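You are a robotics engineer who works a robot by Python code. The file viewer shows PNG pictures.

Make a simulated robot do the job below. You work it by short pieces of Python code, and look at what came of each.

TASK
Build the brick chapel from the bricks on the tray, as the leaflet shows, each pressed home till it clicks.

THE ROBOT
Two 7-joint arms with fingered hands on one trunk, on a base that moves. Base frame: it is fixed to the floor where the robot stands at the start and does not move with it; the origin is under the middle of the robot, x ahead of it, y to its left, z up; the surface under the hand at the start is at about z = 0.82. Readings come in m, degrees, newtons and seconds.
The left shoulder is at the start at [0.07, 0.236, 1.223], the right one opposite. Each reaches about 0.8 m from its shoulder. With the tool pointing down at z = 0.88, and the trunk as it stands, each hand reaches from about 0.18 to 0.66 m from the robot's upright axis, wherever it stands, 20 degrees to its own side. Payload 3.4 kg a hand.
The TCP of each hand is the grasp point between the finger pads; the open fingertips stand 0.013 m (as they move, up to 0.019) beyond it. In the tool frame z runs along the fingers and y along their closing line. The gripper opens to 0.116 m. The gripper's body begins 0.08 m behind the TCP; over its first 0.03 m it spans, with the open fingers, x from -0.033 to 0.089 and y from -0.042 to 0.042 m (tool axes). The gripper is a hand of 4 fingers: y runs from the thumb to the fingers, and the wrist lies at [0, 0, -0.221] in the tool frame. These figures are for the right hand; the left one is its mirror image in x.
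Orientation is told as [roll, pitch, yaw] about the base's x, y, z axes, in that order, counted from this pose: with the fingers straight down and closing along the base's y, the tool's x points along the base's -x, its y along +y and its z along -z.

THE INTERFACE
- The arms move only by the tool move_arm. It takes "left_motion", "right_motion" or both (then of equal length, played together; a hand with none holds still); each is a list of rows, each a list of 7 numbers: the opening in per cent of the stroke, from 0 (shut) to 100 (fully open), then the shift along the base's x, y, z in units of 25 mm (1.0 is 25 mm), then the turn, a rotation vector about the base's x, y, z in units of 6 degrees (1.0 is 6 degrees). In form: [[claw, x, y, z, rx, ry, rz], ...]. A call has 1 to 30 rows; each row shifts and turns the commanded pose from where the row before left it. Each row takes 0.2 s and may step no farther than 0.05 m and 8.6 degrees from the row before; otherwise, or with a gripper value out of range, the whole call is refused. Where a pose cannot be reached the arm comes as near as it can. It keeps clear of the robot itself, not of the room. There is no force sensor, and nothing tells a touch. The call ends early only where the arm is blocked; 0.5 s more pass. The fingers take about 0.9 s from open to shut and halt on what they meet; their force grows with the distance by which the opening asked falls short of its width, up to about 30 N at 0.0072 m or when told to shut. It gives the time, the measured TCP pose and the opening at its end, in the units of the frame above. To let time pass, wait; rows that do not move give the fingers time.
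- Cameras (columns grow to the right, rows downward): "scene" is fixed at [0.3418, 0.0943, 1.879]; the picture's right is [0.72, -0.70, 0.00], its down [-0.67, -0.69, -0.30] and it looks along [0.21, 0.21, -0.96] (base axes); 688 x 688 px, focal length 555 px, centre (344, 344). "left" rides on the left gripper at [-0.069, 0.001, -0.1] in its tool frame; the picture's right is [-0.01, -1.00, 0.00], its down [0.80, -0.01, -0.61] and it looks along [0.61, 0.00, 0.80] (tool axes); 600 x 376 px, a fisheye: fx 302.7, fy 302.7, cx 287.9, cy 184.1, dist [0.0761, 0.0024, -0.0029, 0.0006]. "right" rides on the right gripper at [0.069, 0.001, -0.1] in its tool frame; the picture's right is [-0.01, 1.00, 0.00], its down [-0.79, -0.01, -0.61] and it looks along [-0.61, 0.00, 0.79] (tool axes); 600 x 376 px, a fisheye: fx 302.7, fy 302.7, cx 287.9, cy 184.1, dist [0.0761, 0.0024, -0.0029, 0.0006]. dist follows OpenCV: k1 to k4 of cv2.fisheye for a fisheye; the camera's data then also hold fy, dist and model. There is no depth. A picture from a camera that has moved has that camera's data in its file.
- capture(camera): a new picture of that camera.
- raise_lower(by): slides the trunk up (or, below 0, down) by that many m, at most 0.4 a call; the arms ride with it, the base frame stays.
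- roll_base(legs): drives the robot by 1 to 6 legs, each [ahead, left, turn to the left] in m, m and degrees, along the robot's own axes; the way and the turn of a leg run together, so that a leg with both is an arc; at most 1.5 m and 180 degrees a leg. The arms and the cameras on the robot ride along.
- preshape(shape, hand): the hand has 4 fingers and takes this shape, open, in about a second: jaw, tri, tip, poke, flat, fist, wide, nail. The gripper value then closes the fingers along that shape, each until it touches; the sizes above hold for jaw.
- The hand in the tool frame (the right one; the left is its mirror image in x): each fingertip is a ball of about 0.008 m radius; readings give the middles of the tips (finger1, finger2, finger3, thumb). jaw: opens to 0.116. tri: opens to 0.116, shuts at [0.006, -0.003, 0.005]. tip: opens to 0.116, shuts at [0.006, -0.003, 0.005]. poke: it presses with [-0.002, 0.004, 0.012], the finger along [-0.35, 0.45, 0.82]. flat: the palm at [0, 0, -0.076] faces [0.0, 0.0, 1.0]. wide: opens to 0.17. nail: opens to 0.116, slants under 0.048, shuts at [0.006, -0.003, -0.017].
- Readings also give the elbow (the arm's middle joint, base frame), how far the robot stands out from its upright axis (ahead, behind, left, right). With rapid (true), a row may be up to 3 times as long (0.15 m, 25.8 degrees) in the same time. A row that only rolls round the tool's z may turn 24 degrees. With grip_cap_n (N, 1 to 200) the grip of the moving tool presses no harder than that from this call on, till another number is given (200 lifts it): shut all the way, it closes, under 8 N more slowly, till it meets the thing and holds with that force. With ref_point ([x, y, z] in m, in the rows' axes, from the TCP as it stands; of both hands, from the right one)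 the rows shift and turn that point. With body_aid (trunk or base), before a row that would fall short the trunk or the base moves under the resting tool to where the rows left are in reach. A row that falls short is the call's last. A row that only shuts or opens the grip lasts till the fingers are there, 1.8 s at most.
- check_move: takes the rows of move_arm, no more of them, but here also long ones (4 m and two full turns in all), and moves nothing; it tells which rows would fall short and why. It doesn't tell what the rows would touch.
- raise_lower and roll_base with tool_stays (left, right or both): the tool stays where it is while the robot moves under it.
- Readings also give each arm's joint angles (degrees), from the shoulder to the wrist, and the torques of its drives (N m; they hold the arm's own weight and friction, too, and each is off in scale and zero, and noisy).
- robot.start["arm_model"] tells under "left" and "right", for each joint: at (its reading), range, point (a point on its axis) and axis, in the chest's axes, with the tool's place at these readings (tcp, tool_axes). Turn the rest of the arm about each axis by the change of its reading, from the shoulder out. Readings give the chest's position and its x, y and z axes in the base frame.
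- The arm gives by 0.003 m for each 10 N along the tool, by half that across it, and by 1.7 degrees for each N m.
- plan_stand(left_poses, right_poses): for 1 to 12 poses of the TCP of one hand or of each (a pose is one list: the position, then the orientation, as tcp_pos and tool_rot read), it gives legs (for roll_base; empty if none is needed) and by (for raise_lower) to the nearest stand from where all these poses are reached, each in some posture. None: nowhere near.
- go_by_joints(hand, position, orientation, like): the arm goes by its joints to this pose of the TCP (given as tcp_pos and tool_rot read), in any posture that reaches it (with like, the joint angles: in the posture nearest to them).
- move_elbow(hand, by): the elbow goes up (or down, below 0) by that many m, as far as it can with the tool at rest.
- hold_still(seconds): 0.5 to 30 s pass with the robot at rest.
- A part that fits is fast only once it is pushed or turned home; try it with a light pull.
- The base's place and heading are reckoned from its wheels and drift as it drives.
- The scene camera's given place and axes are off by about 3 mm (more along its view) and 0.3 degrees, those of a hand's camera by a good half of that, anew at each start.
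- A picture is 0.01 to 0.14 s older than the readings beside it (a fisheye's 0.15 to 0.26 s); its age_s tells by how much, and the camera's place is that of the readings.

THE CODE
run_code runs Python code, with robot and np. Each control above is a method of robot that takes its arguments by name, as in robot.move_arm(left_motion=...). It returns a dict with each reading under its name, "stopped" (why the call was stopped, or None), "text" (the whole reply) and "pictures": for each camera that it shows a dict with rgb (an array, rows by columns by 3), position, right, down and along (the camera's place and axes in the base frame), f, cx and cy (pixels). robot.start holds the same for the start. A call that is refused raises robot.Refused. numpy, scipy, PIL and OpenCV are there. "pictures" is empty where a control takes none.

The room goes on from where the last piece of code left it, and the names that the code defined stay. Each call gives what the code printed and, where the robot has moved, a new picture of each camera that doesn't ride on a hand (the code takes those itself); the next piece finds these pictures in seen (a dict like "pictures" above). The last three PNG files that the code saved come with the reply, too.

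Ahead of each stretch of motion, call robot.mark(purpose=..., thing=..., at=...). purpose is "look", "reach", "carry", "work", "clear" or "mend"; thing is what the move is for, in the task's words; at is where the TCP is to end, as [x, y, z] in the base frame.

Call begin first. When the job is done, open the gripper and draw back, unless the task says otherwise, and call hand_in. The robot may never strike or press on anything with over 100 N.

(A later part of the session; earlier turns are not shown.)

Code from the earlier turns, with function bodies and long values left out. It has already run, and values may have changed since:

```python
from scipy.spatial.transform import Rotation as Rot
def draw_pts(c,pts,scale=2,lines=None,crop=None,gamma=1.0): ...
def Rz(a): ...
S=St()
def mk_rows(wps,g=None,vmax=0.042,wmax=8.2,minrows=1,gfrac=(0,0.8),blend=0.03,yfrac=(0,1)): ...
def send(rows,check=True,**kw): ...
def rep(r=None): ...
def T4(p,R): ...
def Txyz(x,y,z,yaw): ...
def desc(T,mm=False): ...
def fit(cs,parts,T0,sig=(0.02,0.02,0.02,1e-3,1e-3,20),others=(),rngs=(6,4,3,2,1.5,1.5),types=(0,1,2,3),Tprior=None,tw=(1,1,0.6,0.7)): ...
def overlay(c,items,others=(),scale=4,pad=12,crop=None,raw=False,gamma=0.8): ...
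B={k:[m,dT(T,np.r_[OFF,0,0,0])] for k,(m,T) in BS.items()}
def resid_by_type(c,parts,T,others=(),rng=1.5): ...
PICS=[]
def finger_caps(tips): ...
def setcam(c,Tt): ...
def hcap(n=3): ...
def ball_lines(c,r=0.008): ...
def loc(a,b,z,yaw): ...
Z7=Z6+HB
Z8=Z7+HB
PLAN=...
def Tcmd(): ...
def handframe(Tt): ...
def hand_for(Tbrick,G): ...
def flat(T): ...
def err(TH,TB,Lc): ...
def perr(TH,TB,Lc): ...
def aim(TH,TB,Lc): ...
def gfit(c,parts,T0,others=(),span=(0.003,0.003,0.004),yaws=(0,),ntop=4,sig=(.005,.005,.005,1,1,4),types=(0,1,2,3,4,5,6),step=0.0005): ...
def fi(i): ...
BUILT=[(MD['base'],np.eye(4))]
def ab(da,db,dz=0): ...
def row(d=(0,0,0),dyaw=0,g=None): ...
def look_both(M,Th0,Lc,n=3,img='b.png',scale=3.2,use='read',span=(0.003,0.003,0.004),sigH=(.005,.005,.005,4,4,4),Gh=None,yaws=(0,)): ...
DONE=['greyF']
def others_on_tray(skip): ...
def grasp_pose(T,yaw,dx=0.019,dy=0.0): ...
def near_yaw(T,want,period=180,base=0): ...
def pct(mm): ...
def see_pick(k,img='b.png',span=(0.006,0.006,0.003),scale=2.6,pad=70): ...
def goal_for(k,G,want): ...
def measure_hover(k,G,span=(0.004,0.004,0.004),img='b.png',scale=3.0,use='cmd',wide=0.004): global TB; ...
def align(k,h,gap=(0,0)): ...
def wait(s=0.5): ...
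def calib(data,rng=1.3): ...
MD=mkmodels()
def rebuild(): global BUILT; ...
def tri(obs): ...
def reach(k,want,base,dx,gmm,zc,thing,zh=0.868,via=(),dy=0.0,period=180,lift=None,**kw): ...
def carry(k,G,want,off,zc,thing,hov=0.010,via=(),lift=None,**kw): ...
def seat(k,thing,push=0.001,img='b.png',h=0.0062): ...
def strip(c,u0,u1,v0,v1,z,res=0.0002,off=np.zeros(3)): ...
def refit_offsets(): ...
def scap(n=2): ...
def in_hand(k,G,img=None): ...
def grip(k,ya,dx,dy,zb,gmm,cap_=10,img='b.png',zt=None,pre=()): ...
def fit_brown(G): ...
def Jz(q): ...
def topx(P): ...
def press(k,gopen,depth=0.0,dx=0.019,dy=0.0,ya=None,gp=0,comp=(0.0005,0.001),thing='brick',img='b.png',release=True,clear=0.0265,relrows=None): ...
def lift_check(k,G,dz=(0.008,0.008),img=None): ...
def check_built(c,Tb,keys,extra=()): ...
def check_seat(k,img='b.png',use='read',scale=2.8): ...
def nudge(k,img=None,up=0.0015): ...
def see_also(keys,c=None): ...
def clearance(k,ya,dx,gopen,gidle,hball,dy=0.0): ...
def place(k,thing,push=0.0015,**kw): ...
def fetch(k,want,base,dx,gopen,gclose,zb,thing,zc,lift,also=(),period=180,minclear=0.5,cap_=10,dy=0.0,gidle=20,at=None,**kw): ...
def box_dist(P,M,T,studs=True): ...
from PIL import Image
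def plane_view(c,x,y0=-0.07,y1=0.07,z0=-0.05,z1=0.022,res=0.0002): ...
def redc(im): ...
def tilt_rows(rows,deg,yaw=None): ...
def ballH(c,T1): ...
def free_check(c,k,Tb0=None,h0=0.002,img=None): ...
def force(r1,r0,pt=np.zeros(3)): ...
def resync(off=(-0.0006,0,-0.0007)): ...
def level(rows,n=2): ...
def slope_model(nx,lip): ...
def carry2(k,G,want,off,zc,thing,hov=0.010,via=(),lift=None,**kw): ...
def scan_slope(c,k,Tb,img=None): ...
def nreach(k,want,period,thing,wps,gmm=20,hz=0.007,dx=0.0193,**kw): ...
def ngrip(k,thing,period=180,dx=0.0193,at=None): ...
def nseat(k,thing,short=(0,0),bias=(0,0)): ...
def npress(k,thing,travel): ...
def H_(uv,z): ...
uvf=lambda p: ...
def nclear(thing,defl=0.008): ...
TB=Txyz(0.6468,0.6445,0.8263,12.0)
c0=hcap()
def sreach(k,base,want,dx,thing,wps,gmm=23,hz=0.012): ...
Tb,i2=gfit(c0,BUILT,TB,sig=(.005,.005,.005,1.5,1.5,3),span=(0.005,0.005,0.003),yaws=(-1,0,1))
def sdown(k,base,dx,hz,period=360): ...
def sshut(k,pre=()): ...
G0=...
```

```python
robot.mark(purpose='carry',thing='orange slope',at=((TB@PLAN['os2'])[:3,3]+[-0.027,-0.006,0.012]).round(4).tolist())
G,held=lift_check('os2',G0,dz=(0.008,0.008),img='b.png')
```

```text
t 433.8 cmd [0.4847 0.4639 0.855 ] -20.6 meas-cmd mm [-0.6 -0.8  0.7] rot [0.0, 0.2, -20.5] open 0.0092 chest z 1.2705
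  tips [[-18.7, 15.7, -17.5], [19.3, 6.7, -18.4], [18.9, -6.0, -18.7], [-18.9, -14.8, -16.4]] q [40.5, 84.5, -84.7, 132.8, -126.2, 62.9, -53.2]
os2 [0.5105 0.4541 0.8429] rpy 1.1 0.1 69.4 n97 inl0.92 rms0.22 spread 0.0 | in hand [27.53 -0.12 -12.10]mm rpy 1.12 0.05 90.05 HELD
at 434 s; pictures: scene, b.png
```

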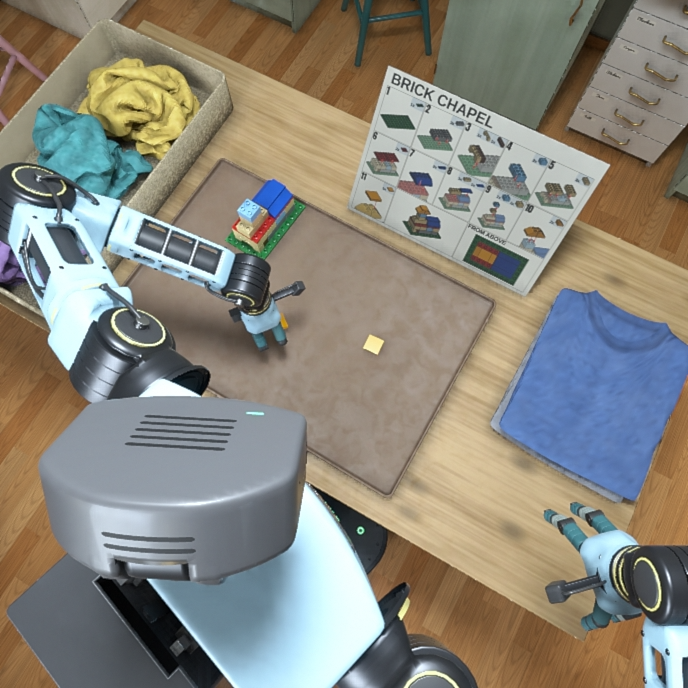

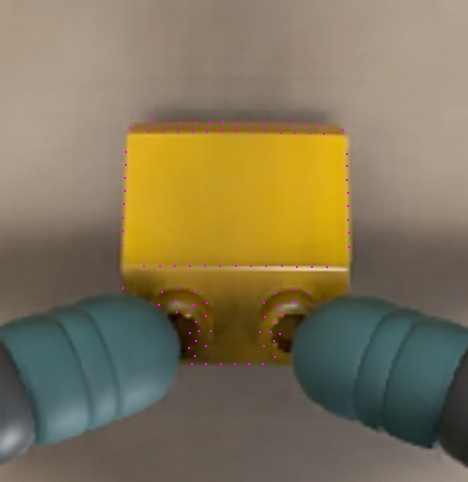

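```python
G=carry2('os2',G,11,(-1,-1),0.963,'orange slope',hov=0.009,lift=0.90,via=[(0.555,0.545,0.963,None)],wide=0.005)
```

```text
t 436.0 cmd [0.6034 0.6344 0.9562] 11.9 meas-cmd mm [-3.1  0.5 -0.6] rot [-0.2, 0.3, 12.2] open 0.0086 chest z 1.2687
  tips [[-19.8, 14.0, -16.4], [19.3, 6.7, -18.4], [18.9, -6.0, -18.7], [-19.0, -14.9, -17.7]] q [51.7, 90.3, -67.9, 103.1, -93.2, 74.2, -64.5]
held [25.98 -0.06 -13.53]mm rpy 2.75 -0.24 90.57 n89 inl0.74 rms0.25 spread 0.14
base [0.6479 0.6470 0.8252] rpy 0.7 -0.5 11.7 n551 inl0.69 rms0.27 spread 0.0
ERR a,b,z mm [-3.1  -1.86  8.89] yaw 0.81 tilt about a,b [-0.5  3.3]
at 436 s; pictures: scene, b.png
```

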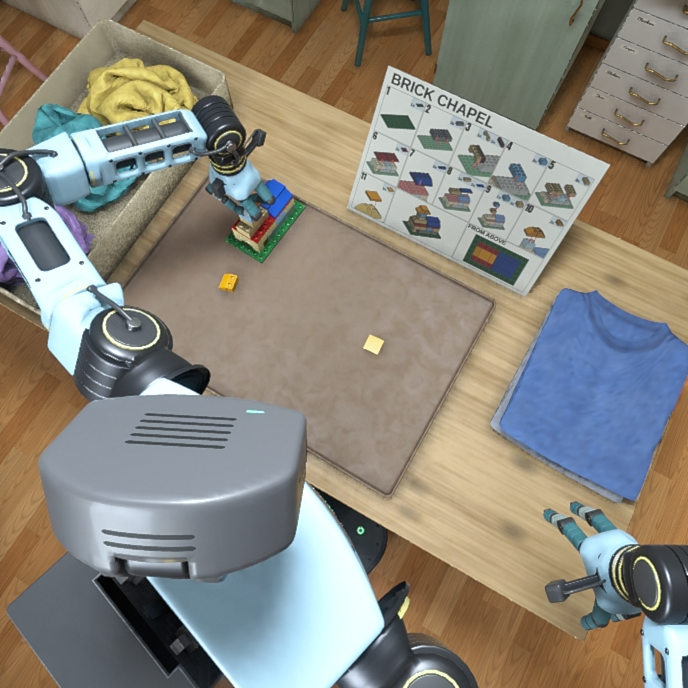

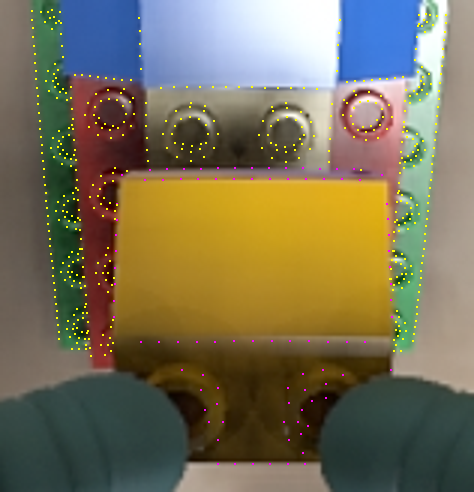

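```python
ca,cb=PICS[-2],PICS[-1]
f_=lambda c:np.array(draw_pts(c,None,scale=6,crop=(235,60,345,185),gamma=0.6))
Image.fromarray(np.hstack([f_(ca),f_(cb)])).save('a.png')
for sg in ((.005,.005,.005,6,6,4),):
    for r0 in (0,1.5,3,5):
        G1=flat(S.G)@T4([0,0,0],Rot.from_euler('x',r0,degrees=True).as_matrix())
        T1,i1=gfit(cb,MD['s22'],handframe(cb['Tt'])@G1,sig=(.005,.005,.005,0.2,0.2,4),span=(0.002,0.002,0.003),yaws=(-1.5,0,1.5)); print(r0,desc(np.linalg.inv(handframe(cb['Tt']))@T1,True),fi(i1))
```

```text
0 [26.22 -0.15 -14.47]mm rpy 0.05 -0.00 90.84 n90 inl0.62 rms0.36 spread 0.11
1.5 [25.95 -0.04 -14.42]mm rpy 1.53 0.00 90.69 n89 inl0.74 rms0.27 spread 0.45
3 [25.99 -0.13 -13.30]mm rpy 3.00 -0.00 90.66 n88 inl0.79 rms0.25 spread 0.76
5 [25.97 -0.11 -13.38]mm rpy 5.05 -0.01 90.58 n91 inl0.73 rms0.29 spread 1.08
at 436 s; pictures: a.png
```

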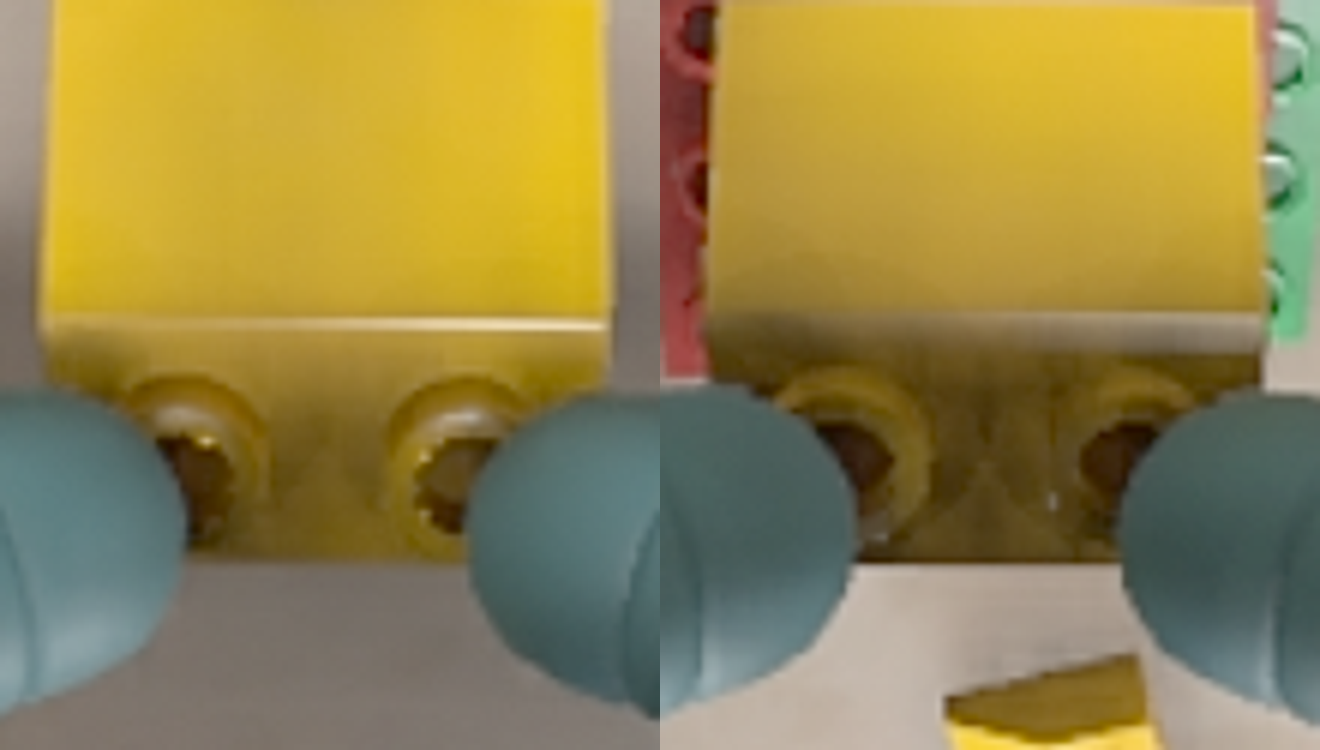

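```python
def lean_move(k,deg,h,bias=(0,0)):
    db,dy,tl=err(S.Th,TB,PLAN[k]); db=db*1000; r=S.Th[:3,3]-S.p
    ax=Rz(S.yaw)@np.array([0,1,0.]); dr=Rot.from_rotvec(ax*np.radians(deg)).apply(r)-r
    d=ab(-db[0]+bias[0],-db[1]+bias[1],h-db[2])-dr
    send(tilt_rows([row(d*0.55,-dy/2),row(d*0.45,-dy/2)],deg)+[row(),row()]); rep(); return measure_hover(k,S.G,wide=0.003,use='z')
robot.mark(purpose='work',thing='set orange slope on its studs',at=(S.p+ab(2.5,1.5,-6.5)).round(4).tolist())
G=lean_move('os2',-2.6,5.8,bias=(0,-0.4))
```

```text
t 436.9 cmd [0.6056 0.6364 0.9519] 11.1 meas-cmd mm [-2.4  1.  -0.2] rot [0.3, -2.4, 11.3] open 0.0086 chest z 1.2687
  tips [[-19.8, 14.0, -16.4], [19.3, 6.7, -18.4], [18.9, -6.0, -18.7], [-19.0, -14.9, -17.7]] q [50.9, 91.6, -68.6, 104.5, -94.9, 70.4, -64.6]
held [25.94 -0.39 -12.58]mm rpy 4.19 0.94 90.83 n88 inl0.85 rms0.20 spread 0.15
base [0.6477 0.6442 0.8257] rpy 0.1 -0.5 12.0 n497 inl0.76 rms0.28 spread 0.04
ERR a,b,z mm [0.62 0.53 5.94] yaw -0.03 tilt about a,b [-1.1  2.1]
at 437 s; pictures: scene, b.png
```

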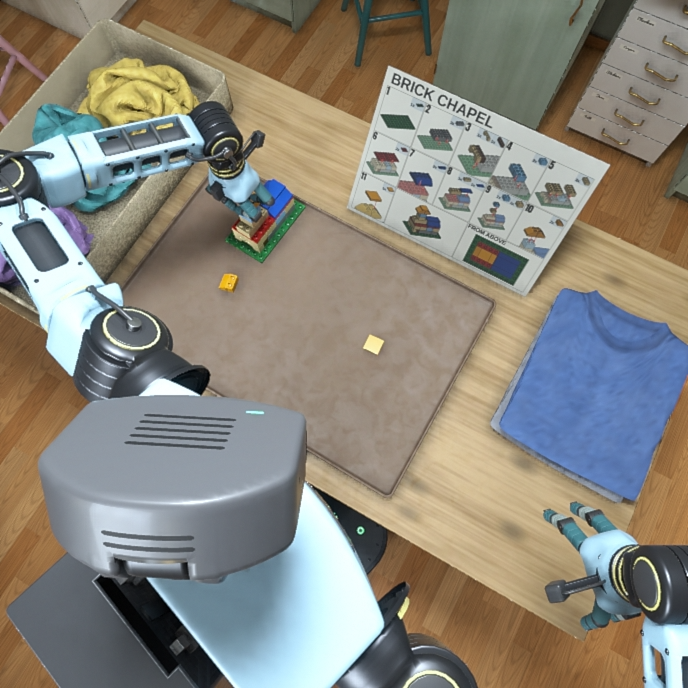

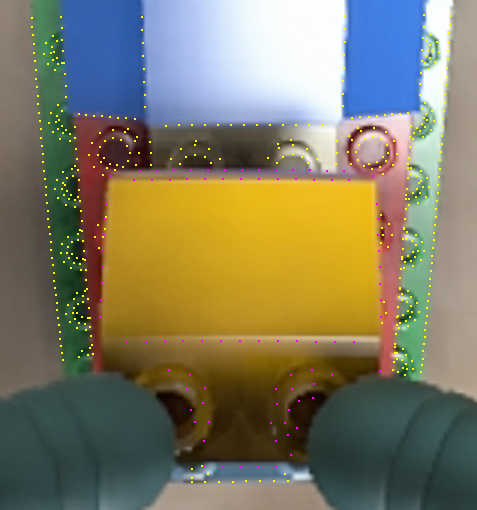

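```python
send([row(ab(-0.6,-0.5,0)),row(),row((0,0,-0.0033)),row()]); rep(); G=measure_hover('os2',S.G,wide=0.003,use='z')
```

```text
t 437.9 cmd [0.6051 0.6357 0.9486] 11.1 meas-cmd mm [-2.   0.7  1.7] rot [0.3, -2.4, 11.3] open 0.0087 chest z 1.2703
  tips [[-19.8, 14.0, -16.4], [19.3, 6.7, -18.4], [18.9, -6.0, -18.7], [-19.0, -14.9, -17.7]] q [50.6, 91.6, -68.8, 104.4, -94.9, 70.0, -64.6]
held [25.31 -0.58 -13.37]mm rpy 7.09 1.26 90.95 n91 inl0.93 rms0.24 spread 0.04
base [0.6470 0.6442 0.8271] rpy 0.1 -0.4 12.0 n506 inl0.75 rms0.26 spread 0.01
ERR a,b,z mm [-0.04 -0.25  2.27] yaw 0.09 tilt about a,b [-1.4  4.9]
at 438 s; pictures: scene, b.png
```

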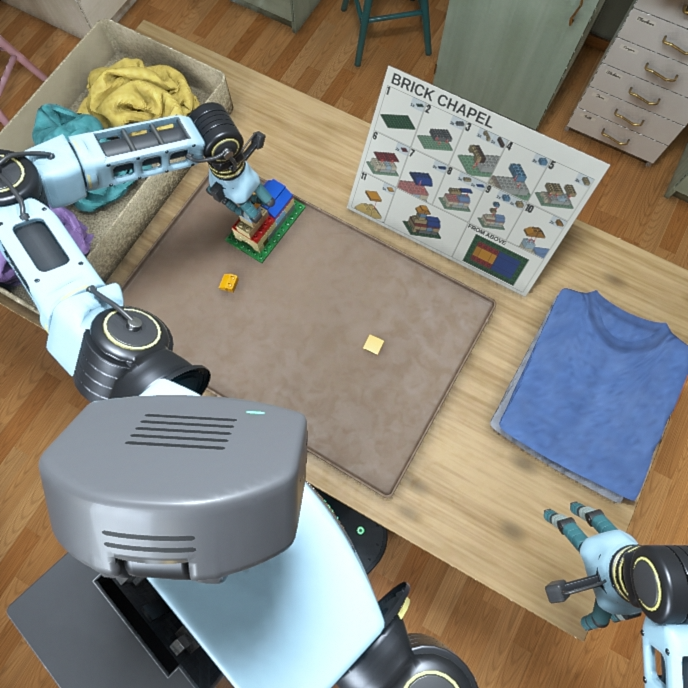

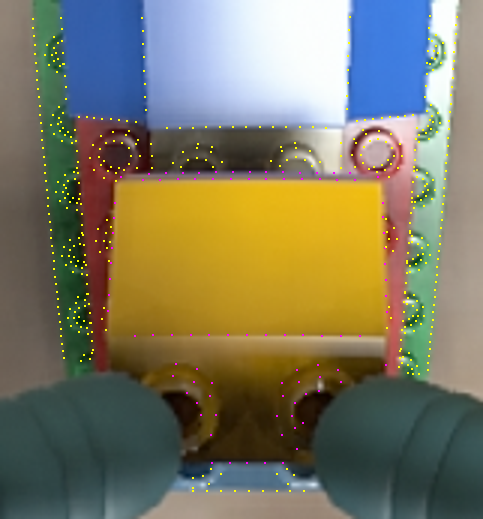

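```python
R0=S.r; robot.mark(purpose='work',thing='press orange slope home',at=(S.p+ab(-2,0,-4)).round(4).tolist())
send([row(ab(-1.6,0.1,-1.5)),row(ab(-0.4,0.3,-3.5)),row(ab(0,0.3,-3.5)),row(ab(0,0.2,-3.0)),row(),row()]); rep(); print(force(S.r,R0,np.array([-0.019,0,-0.011])))
c=hcap(); Th,Tb=free_check(c,'os2',h0=0.0005,img='b.png')
```

```text
t 439.3 cmd [0.603  0.6362 0.9371] 11.1 meas-cmd mm [-0.9 -0.4  6.7] rot [0.2, -3.1, 11.2] open 0.0107 chest z 1.2699
  tips [[-19.3, 15.7, -18.9], [19.3, 6.7, -18.4], [18.9, -6.0, -18.7], [-19.0, -14.9, -19.9]] q [49.8, 91.6, -69.3, 104.4, -95.6, 68.1, -64.3]
(array([ -1.4,  -0.6, -14. ]), array([ 0.3, -0.1, -0.2, -0.1, -0. ,  0.2]))
os2 [0.6291 0.6416 0.9345] rpy 0.2 -0.9 101.8 n100 inl0.82 rms0.28 spread 0.19
base [0.6451 0.6453 0.8258] rpy 0.3 -0.1 12.0 n487 inl0.76 rms0.27 spread 0.01
ERR a,b,z mm [-0.23  0.26 -0.05] yaw -0.14 tilt about a,b [0.6 0.3]
at 439 s; pictures: scene, b.png
```

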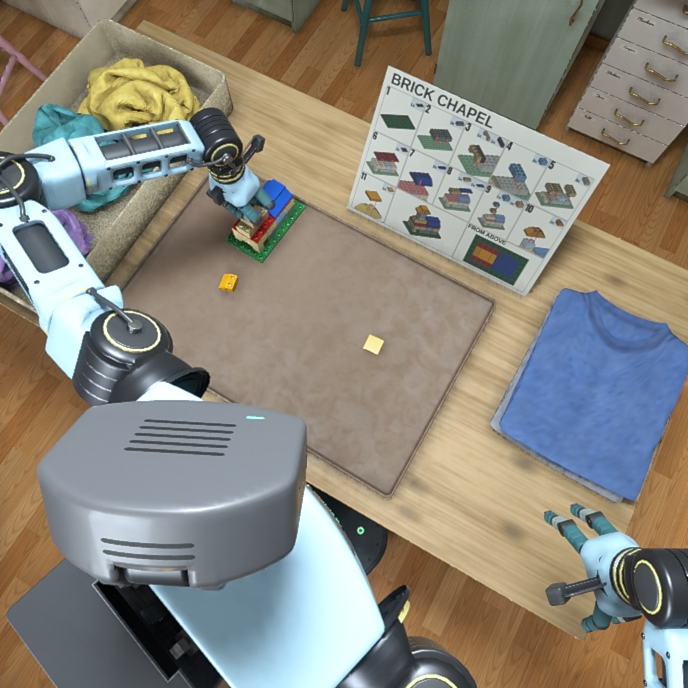

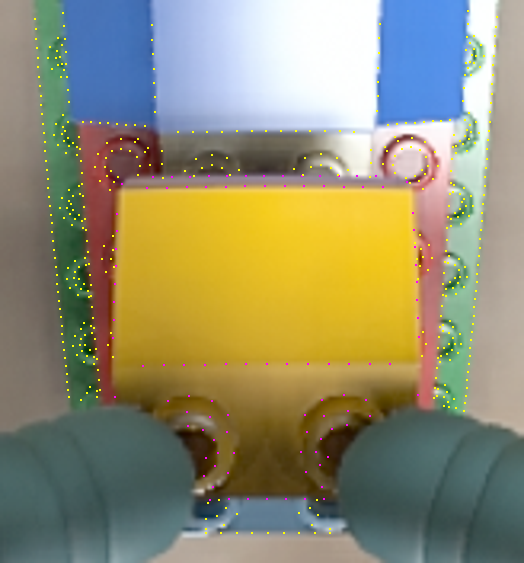

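```python
DONE.append('os2'); rebuild(); TB=Txyz(0.6470,0.6445,0.8263,12.0)
robot.mark(purpose='clear',thing='orange slope',at=(S.p+[0,0,0.03]).round(4).tolist())
send([row((0,-0.0007,0.007)),row((0,0,0.002),g=pct(23)),row((0,0,0.004),g=pct(23))]+level([row((0,0,0.008),g=pct(23)),row((-0.002,0,0.009),g=pct(23))]),grip_cap_n=200); rep()
c0=hcap(); Tb,i2=gfit(c0,BUILT,TB,sig=(.005,.005,.005,1.5,1.5,3),span=(0.005,0.005,0.003),yaws=(-1,0,1)); print(desc(Tb),fi(i2))
Th,i1=gfit(c0,MD['s22'],Tb@PLAN['os2'],sig=(.005,.005,.005,6,6,4),span=(0.002,0.002,0.003),yaws=(-1,0,1)); print(fi(i1)); perr(Th,Tb,PLAN['os2'])
overlay(c0,[(BUILT,Tb)],scale=3,pad=10,gamma=0.7).save('a.png')
db,dy,tl=err(Th,Tb,PLAN['os2'])
if abs(db[2])<0.001 and np.abs(tl).max()<2.5: T=sreach('os1',90,-61,0.0122,'second orange slope',[(0.515,0.615,0.965,None)],hz=0.008)
```

```text
t 440.8 cmd [0.601  0.6355 0.9671] 11.1 meas-cmd mm [-2.1 -0.1  0.7] rot [-0.1, 0.0, 11.3] open 0.0237 chest z 1.2705
  tips [[-19.5, 19.0, -19.0], [19.2, 19.1, -16.7], [18.8, -19.3, -18.2], [-19.0, -18.8, -18.4]] q [51.6, 91.7, -66.6, 104.3, -92.7, 75.2, -65.4]
[0.6458 0.6452 0.8273] rpy 0.3 0.0 11.9 n739 inl0.73 rms0.26 spread 0.0
n144 inl0.85 rms0.22 spread 0.0
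ERR a,b,z mm [-0.06  0.04  0.18] yaw -0.09 tilt about a,b [0.1 0.5]
t 443.8 cmd [0.4917 0.6058 0.854 ] -61.0 meas-cmd mm [-1.3  1.3 -0.2] rot [-0.3, 0.2, -60.9] open 0.0237 chest z 1.2698
  tips [[-19.5, 19.0, -19.0], [19.2, 19.1, -16.7], [18.8, -19.3, -18.2], [-19.0, -18.8, -18.4]] q [40.3, 98.7, -84.1, 117.3, -106.2, 48.9, -125.7]
os1 [0.4976 0.5919 0.8269] rpy 0.1 0.2 -151.5 n148 inl0.82 rms0.26 spread 0.0 shift [-0.1 -3.3  0.2]
[[-20.9, 4.3, 45.9], [-20.6, -34.4, 43.7], [17.8, -33.6, 45.3], [16.9, 4.2, 45.5]]
at 444 s; pictures: scene, a.png, b.png
```

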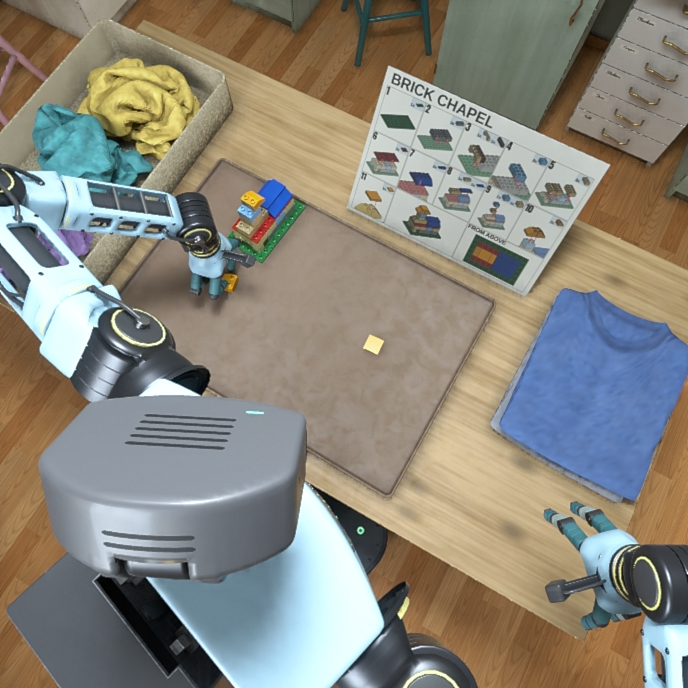

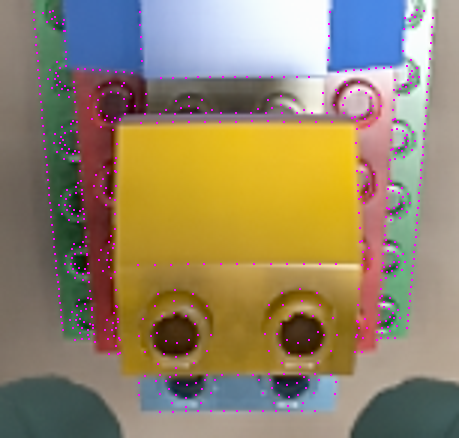

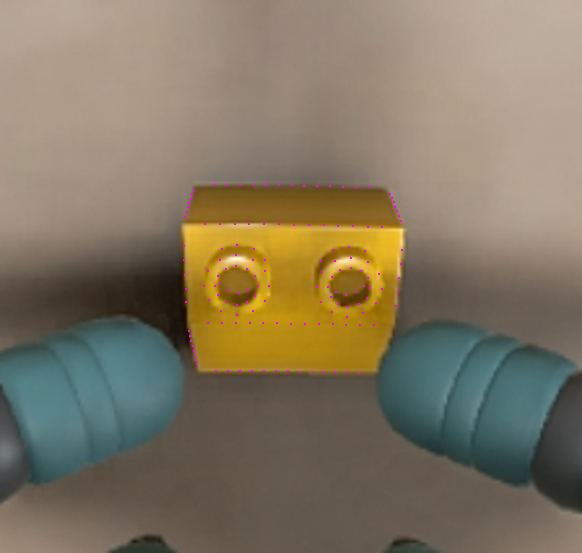

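```python
G=None; G0=sdown('os1',90,0.0122,0.0125)
if abs(G0[0,3]-0.0122)<0.0014 and abs(G0[1,3])<0.0018 and abs(G0[2,3]+0.0125)<0.0009:
    G0=sshut('os1'); tp=np.array(S.r['left_fingertips'])
    if tp[0,1]-tp[3,1]>0.027:
        robot.mark(purpose='carry',thing='second orange slope',at=((TB@PLAN['os1'])[:3,3]+[-0.012,-0.003,0.012]).round(4).tolist())
        G,held=lift_check('os1',G0,dz=(0.008,0.008),img='b.png')
```

```text
t 444.9 cmd [0.4917 0.6026 0.8394] -61.5 meas-cmd mm [-3.1 -0.3 -1.3] rot [0.1, 0.3, -61.3] open 0.0237 chest z 1.2698
  tips [[-19.5, 19.0, -19.0], [19.2, 19.1, -16.7], [18.8, -19.3, -18.2], [-19.0, -18.8, -18.4]] q [39.0, 96.5, -85.1, 116.0, -109.1, 47.2, -123.9]
[0.4983 0.5916 0.8275] rpy -0.3 0.2 -151.4 n127 inl0.85 rms0.24 spread 0.0
[[-18.6, 6.6, 30.9], [-18.8, -32.1, 28.4], [19.6, -31.8, 30.1], [19.2, 6.0, 30.4]]
[12.81 0.49 -11.95]mm rpy -0.27 0.22 -89.92
t 446.4 cmd [0.4917 0.6026 0.8394] -61.5 meas-cmd mm [-3.1 -0.4 -1.1] rot [0.1, 0.3, -61.3] open 0.0092 chest z 1.2698
  tips [[-18.6, 14.2, -16.2], [19.3, 6.3, -18.0], [18.6, -6.9, -18.0], [-19.5, -14.9, -17.6]] q [39.0, 96.6, -85.0, 116.0, -109.1, 47.2, -123.9]
(array([-1.1, -0.4,  3.7]), array([-0.2, -0. ,  0.3, -0. , -0. ,  0.1]))
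[0.4979 0.5916 0.8275] rpy -0.0 0.3 -151.3 n86 inl0.99 rms0.18 spread 0.01
[[-14.2, 6.0, 28.1], [-6.4, -31.9, 29.9], [6.8, -31.2, 30.0], [14.9, 6.8, 29.7]]
[12.60 0.15 -11.98]mm rpy -0.02 0.28 -89.79
t 447.4 cmd [0.4917 0.6026 0.8554] -61.5 meas-cmd mm [-0.1  0.  -0.8] rot [0.1, 0.3, -61.3] open 0.0092 chest z 1.2698
  tips [[-18.6, 14.2, -16.2], [19.3, 6.3, -18.0], [19.5, -6.3, -19.2], [-19.5, -14.9, -17.6]] q [39.8, 98.9, -83.6, 118.2, -107.3, 48.9, -124.9]
os1 [0.4976 0.5913 0.8434] rpy 0.0 -1.2 -151.8 n87 inl0.94 rms0.25 spread 0.01 | in hand [12.73 -0.30 -12.02]mm rpy 0.01 -1.18 -90.35 HELD
at 447 s; pictures: scene, a.png, b.png
```

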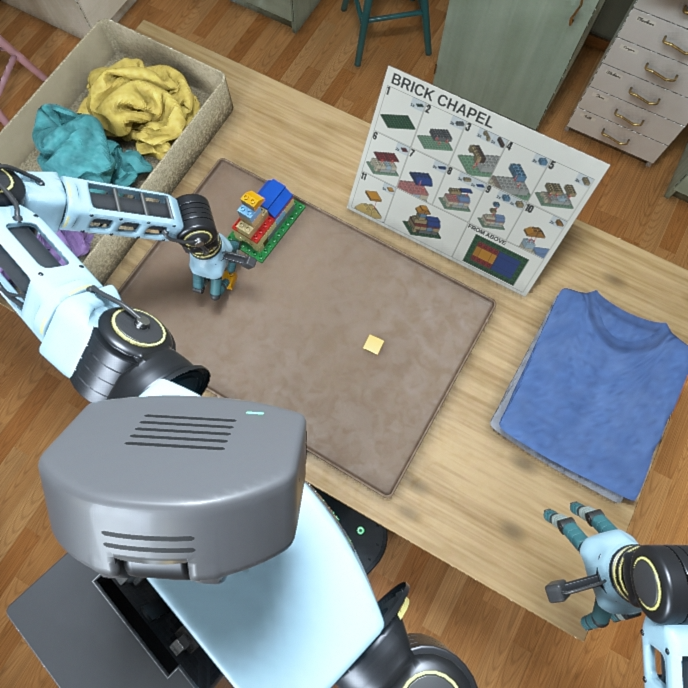

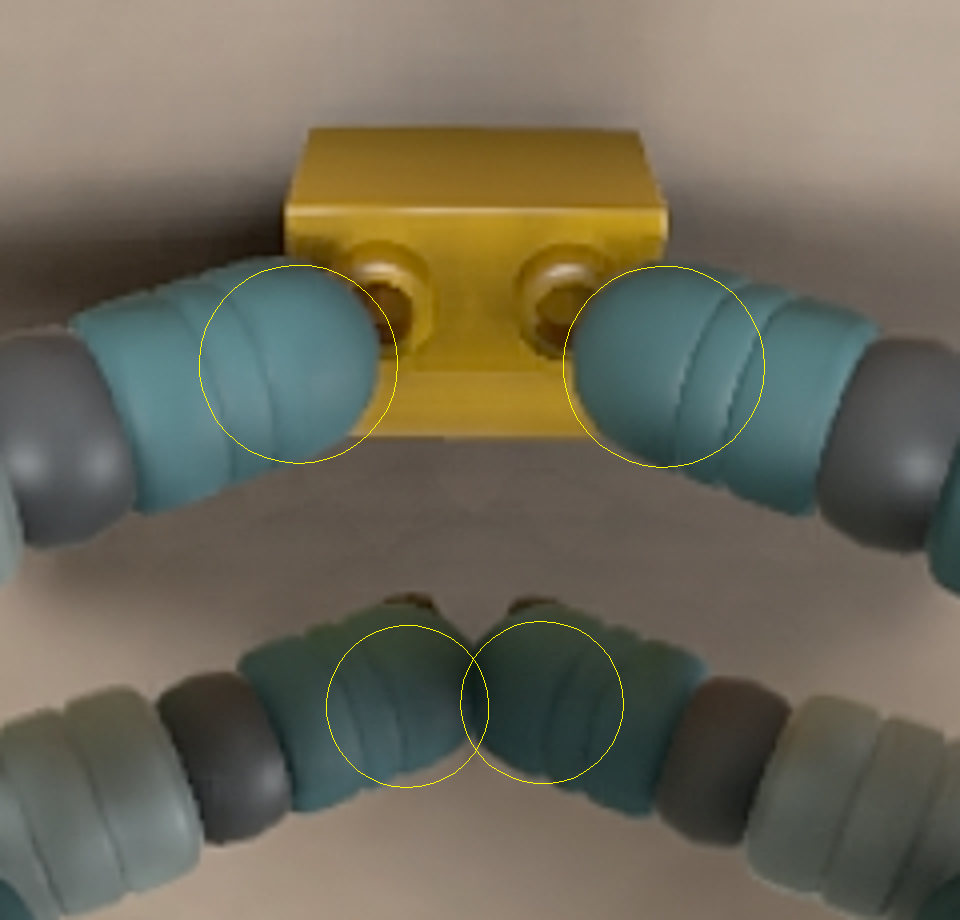

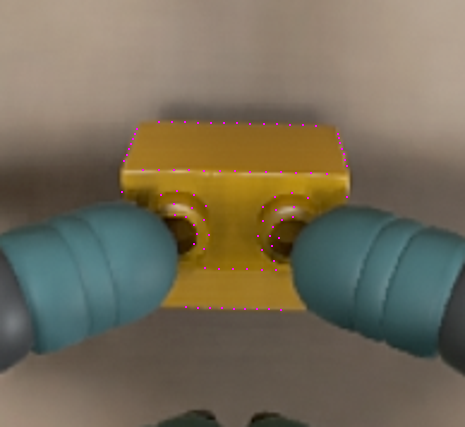

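```python
TB=Txyz(0.6468,0.6448,0.8263,11.9)
G=carry2('os1',G,11,(-5,-0.5),0.962,'second orange slope',hov=0.009,lift=0.962,wide=0.005,yfrac=(0.1,0.8))
```

```text
t 450.7 cmd [0.5825 0.631  0.9561] 12.2 meas-cmd mm [-2.4  1.2 -0.1] rot [0.0, 0.2, 12.5] open 0.0083 chest z 1.2713
  tips [[-18.9, 14.1, -17.3], [19.3, 6.3, -18.0], [19.5, -6.3, -19.2], [-18.8, -17.2, -15.7]] q [52.2, 94.5, -70.7, 107.8, -93.0, 71.8, -63.3]
held [13.08 0.30 -13.43]mm rpy 1.66 2.18 -89.11 n97 inl0.75 rms0.29 spread 0.1
base [0.6475 0.6438 0.8261] rpy 0.3 -0.5 11.9 n460 inl0.74 rms0.26 spread 0.0
ERR a,b,z mm [-4.08  1.77  8.3 ] yaw 1.25 tilt about a,b [ 1.9 -1.1]
at 451 s; pictures: scene, b.png
```

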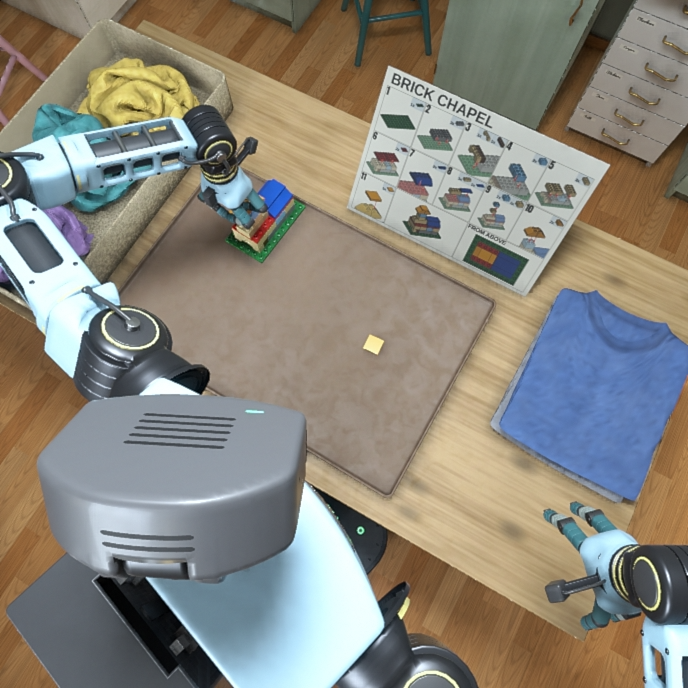

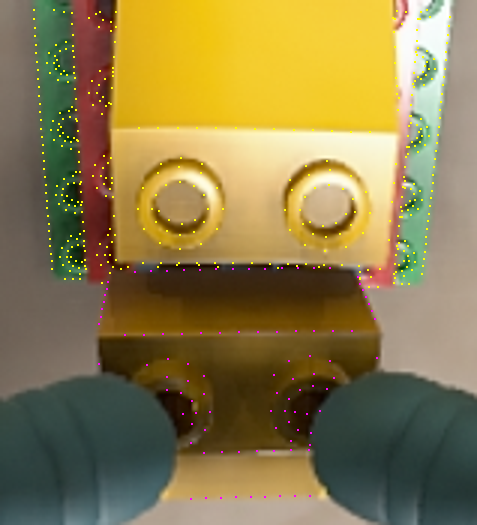

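```python
ok=nseat('os1','second orange slope',short=(-0.5,0),bias=(0,0.7))
```

```text
t 451.6 cmd [0.5863 0.6307 0.9534] 11.0 meas-cmd mm [-2.3  1.   0.1] rot [0.1, 0.3, 11.4] open 0.0083 chest z 1.2713
  tips [[-18.9, 14.1, -17.3], [19.3, 6.3, -18.0], [19.5, -6.3, -19.2], [-18.8, -17.2, -15.7]] q [52.0, 93.4, -70.6, 106.9, -93.5, 71.9, -64.1]
held [13.94 0.13 -12.12]mm rpy 2.24 1.84 -89.66 n94 inl0.59 rms0.31 spread 0.38
base [0.6472 0.6439 0.8266] rpy 0.2 -0.5 11.7 n482 inl0.73 rms0.29 spread 0.14
ERR a,b,z mm [ 0.58 -0.2   6.43] yaw -0.38 tilt about a,b [ 1.6 -1.8]
t 452.6 cmd [0.5857 0.6307 0.9496] 11.4 meas-cmd mm [-2.3  1.1  1. ] rot [0.1, 0.2, 11.4] open 0.0092 chest z 1.2713
  tips [[-19.1, 15.5, -18.1], [19.3, 6.3, -18.0], [19.5, -6.3, -19.2], [-19.1, -15.2, -16.7]] q [51.7, 93.3, -70.8, 106.7, -93.6, 71.3, -64.2]
held [14.71 2.07 -10.68]mm rpy 2.50 5.63 -91.75 n94 inl0.71 rms0.25 spread 2.86
base [0.6472 0.6442 0.8255] rpy 0.2 -0.5 12.0 n463 inl0.74 rms0.26 spread 0.0
ERR a,b,z mm [0.8  1.92 6.05] yaw -2.37 tilt about a,b [ 5.3 -2.2]
NOT ALIGNED
at 453 s; pictures: scene, b.png
```

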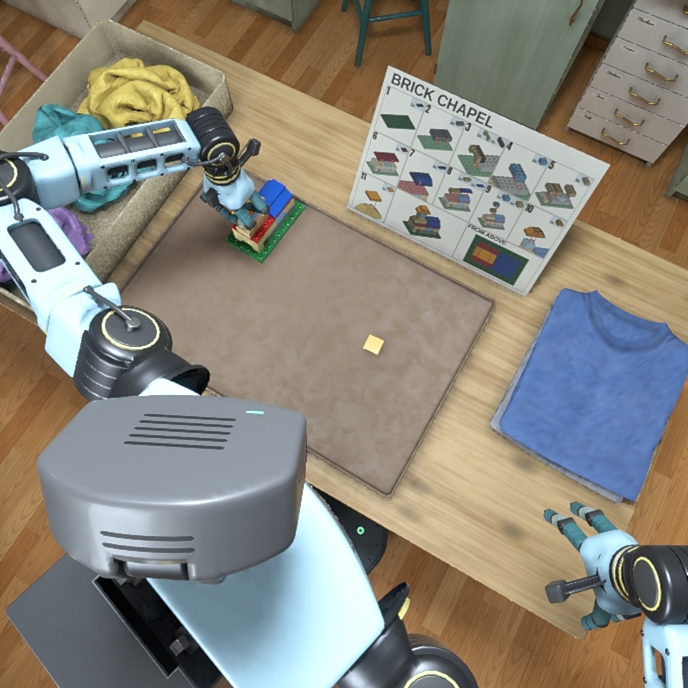

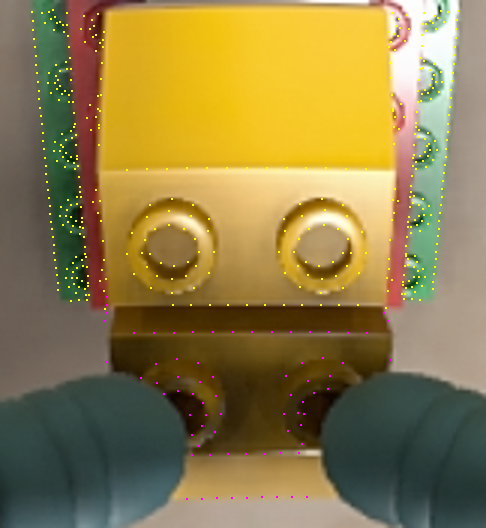

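```python
def scan2(c,k,Tb,img='b.png',hs=(0,0.001,0.002,0.003,0.004,0.005,0.006),angs=(-2,0,2,4,6,8)):
    M=MD[B[k][0]]; out=[]; oth=[(m,Tb@t) for m,t in BUILT]
    for h in hs:
        for an in angs:
            Tt=Tb@PLAN[k]@T4([0,0.008,h],Rot.from_euler('x',an,degrees=True).as_matrix())@T4([0,-0.008,0],np.eye(3))
            T_,i_=fit(c,M,Tt,sig=(6e-4,6e-4,1e-5,1e-2,1e-2,0.7),rngs=(2,1.5,1.2),others=oth); db,dy,tl=err(T_,Tb,PLAN[k]); out.append((round(i_['inl'],2),h*1000,an,(db[:2]*1000).round(1).tolist(),round(float(dy),1),T_))
    out.sort(key=lambda a:-a[0]); print('score, socket height, lean, ab err, yaw'); [print('  ',o[:5]) for o in out[:8]]
    if img: overlay(c,[(M,out[0][5])],others=oth,scale=6,pad=30,gamma=0.5).save(img)
    return out[0]
o=scan2(PICS[-1],'os1',TB)
```

```text
score, socket height, lean, ab err, yaw
   (0.81, 5.0, 2, [0.1, -0.5], 0.2)
   (0.66, 6.0, 2, [0.6, -0.2], 0.2)
   (0.64, 6.0, 0, [-0.1, -0.5], -0.1)
   (0.61, 5.0, 0, [-0.6, -0.4], -0.1)
   (0.55, 3.0, 2, [-0.7, -0.3], -0.0)
   (0.55, 3.0, 6, [0.4, -0.3], -0.2)
   (0.53, 3.0, 4, [0.1, -0.3], -0.1)
   (0.52, 5.0, 4, [0.4, -0.2], -0.1)
at 453 s; pictures: b.png
```

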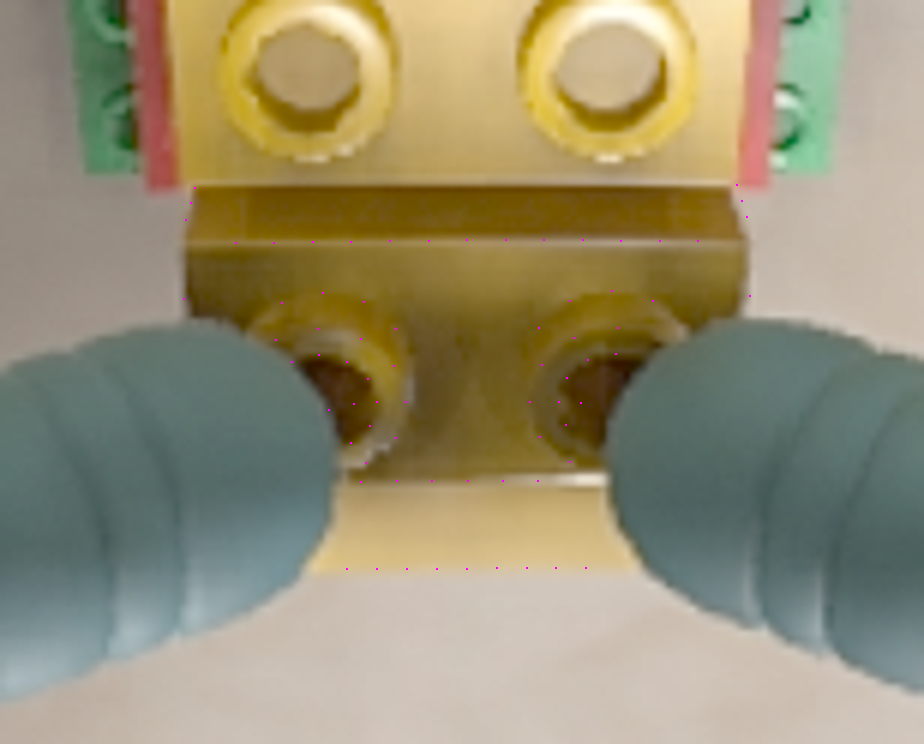

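```python
R0=S.r; robot.mark(purpose='work',thing='press second orange slope home',at=(S.p+ab(0.8,0.4,-4)).round(4).tolist())
send([row(ab(0.5,0.4,-1.5)),row(ab(0.3,0.3,-3.5)),row(ab(0,0.3,-4.0)),row(ab(0,0.2,-3.5)),row(),row()]); rep(); print(force(S.r,R0,np.array([-0.019,0,-0.011])))
c=hcap(); setcam(c,c['read'])
Tb,i2=gfit(c,BUILT,flat(TB),others=[(MD['s22'],TB@PLAN['os1'])],sig=(.005,.005,.005,1,1,3),span=(0.004,0.004,0.003),yaws=(-1,0,1)); print(desc(Tb),fi(i2))
o=scan2(c,'os1',Tb,hs=(-0.001,0,0.001,0.002,0.003,0.004),angs=(-2,0,2,4))
```

```text
t 453.8 cmd [0.5862 0.6321 0.9371] 11.4 meas-cmd mm [-0.3 -1.7  7.9] rot [0.2, -0.6, 11.3] open 0.0112 chest z 1.2722
  tips [[-19.5, 16.1, -19.0], [19.3, 6.3, -18.0], [19.5, -6.3, -19.2], [-18.9, -14.5, -19.3]] q [51.0, 92.8, -71.2, 106.1, -94.4, 69.6, -64.1]
(array([ -1.4,  -0.2, -13.7]), array([ 0.1, -0.2,  0. , -0.2,  0. ,  0.4]))
[0.6454 0.6446 0.8268] rpy 0.3 -0.3 11.9 n495 inl0.73 rms0.26 spread 0.01
score, socket height, lean, ab err, yaw
   (0.85, 0, 0, [-0.1, -0.0], -0.1)
   (0.71, 0, -2, [-0.2, 0.0], -0.1)
   (0.68, 1.0, 0, [0.4, 0.0], -0.1)
   (0.59, -1.0, 4, [0.5, -0.1], 0.1)
   (0.59, 1.0, 4, [-0.2, 0.2], 0.0)
   (0.54, 1.0, -2, [0.2, 0.1], -0.0)
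   (0.53, 2.0, 4, [0.4, 0.0], -0.0)
   (0.45, -1.0, 2, [0.2, -0.1], -0.1)
at 454 s; pictures: scene, b.png
```

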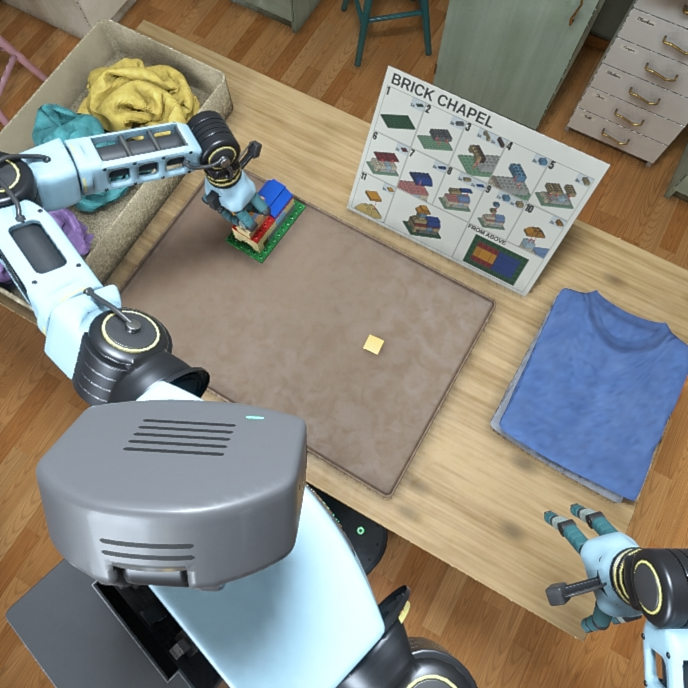

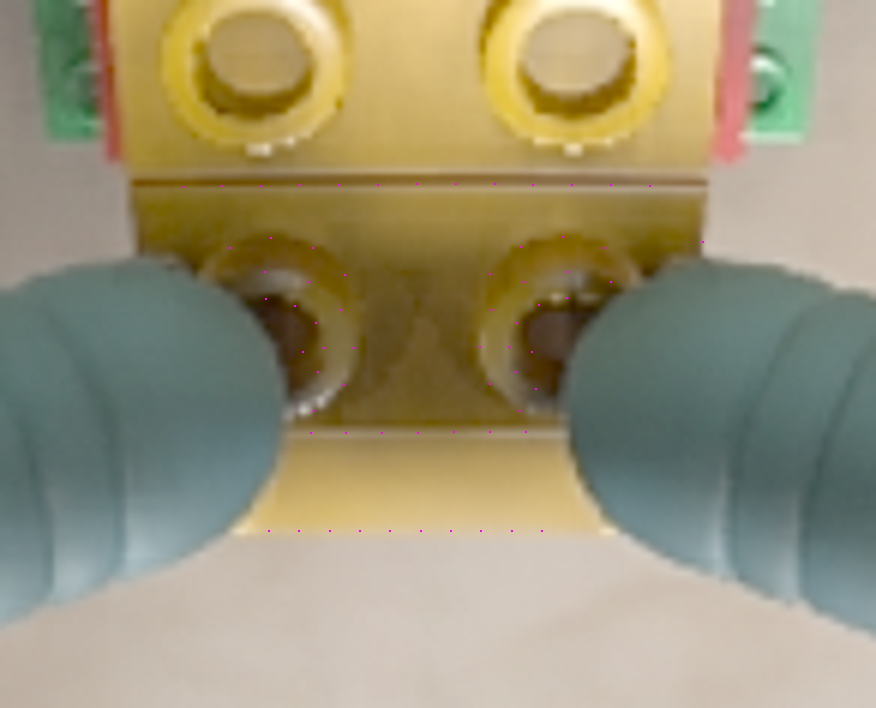

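```python
DONE.append('os1'); rebuild(); TB=Txyz(0.6470,0.6445,0.8263,11.9)
robot.mark(purpose='clear',thing='second orange slope',at=(S.p+[0,0,0.03]).round(4).tolist())
send([row((0,-0.0008,0.008)),row((0,0,0.002),g=pct(23)),row((0,0,0.004),g=pct(23)),row((0,0,0.016),g=pct(23))],grip_cap_n=200); rep()
c0=hcap(); Tb,i2=gfit(c0,BUILT,TB,sig=(.005,.005,.005,1.5,1.5,3),span=(0.005,0.005,0.003),yaws=(-1,0,1)); print(desc(Tb),fi(i2))
Th,i1=gfit(c0,MD['s22'],Tb@PLAN['os1'],others=[(MD['s22'],Tb@PLAN['os2'])],sig=(.002,.002,.004,2,2,2),span=(0.001,0.001,0.002)); print(fi(i1)); perr(Th,Tb,PLAN['os1'])
overlay(c0,[(BUILT,Tb)],scale=3,pad=10,gamma=0.7).save('a.png')
db,dy,tl=err(Th,Tb,PLAN['os1'])
if abs(db[2])<0.0012 and np.abs(tl).max()<2.5:
    T=B['otile'][1]; ya=near_yaw(T,20,90); p=grasp_pose(T,ya,0.0198,0)
    robot.mark(purpose='reach',thing='orange tile',at=[round(p[0],4),round(p[1],4),0.8225])
    send(mk_rows([(0.585,0.54,0.965,None),(p[0],p[1]+0.01,0.875,None),(p[0],p[1],0.840,ya)],g=pct(31),gfrac=(0.1,0.6),yfrac=(0.2,0.9),blend=0.03)+[row(g=pct(31))]*2); rep()
    c,T=see_pick('otile',span=(0.008,0.008,0.003)); print(ballH(c,T))
```

```text
t 455.1 cmd [0.5862 0.6313 0.9671] 11.4 meas-cmd mm [-1.6 -0.4 -0.9] rot [0.2, 0.3, 11.5] open 0.0231 chest z 1.2718
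  tips [[-19.1, 20.6, -17.4], [18.3, 18.4, -17.4], [18.5, -19.5, -17.9], [-19.1, -20.1, -18.5]] q [52.3, 94.4, -69.1, 107.9, -92.6, 73.4, -64.2]
[0.6483 0.6452 0.8304] rpy 0.2 -0.4 12.1 n604 inl0.73 rms0.27 spread 0.02
n129 inl0.91 rms0.21 spread 0.3
ERR a,b,z mm [-0.45 -0.01 -0.02] yaw -0.21 tilt about a,b [-0.1  0.6]
t 458.3 cmd [0.5973 0.2878 0.84  ] 19.6 meas-cmd mm [-1.7  0.8  0. ] rot [-0.1, 0.2, 19.6] open 0.0303 chest z 1.2696
  tips [[-19.0, 22.8, -17.4], [18.9, 23.3, -16.9], [18.9, -23.1, -18.2], [-19.3, -23.4, -16.6]] q [48.5, 40.2, -81.2, 107.2, -125.3, 81.5, -3.2]
otile [0.6180 0.2927 0.8262] rpy 0.0 -0.1 19.5 n67 inl1.29 rms0.22 spread 0.0 shift [ 2.  -1.7 -1. ]
[[-2.1, 25.1, 31.2], [-40.0, 25.6, 30.7], [-40.0, -20.8, 32.0], [-1.8, -21.1, 30.4]]
at 458 s; pictures: scene, a.png, b.png
```

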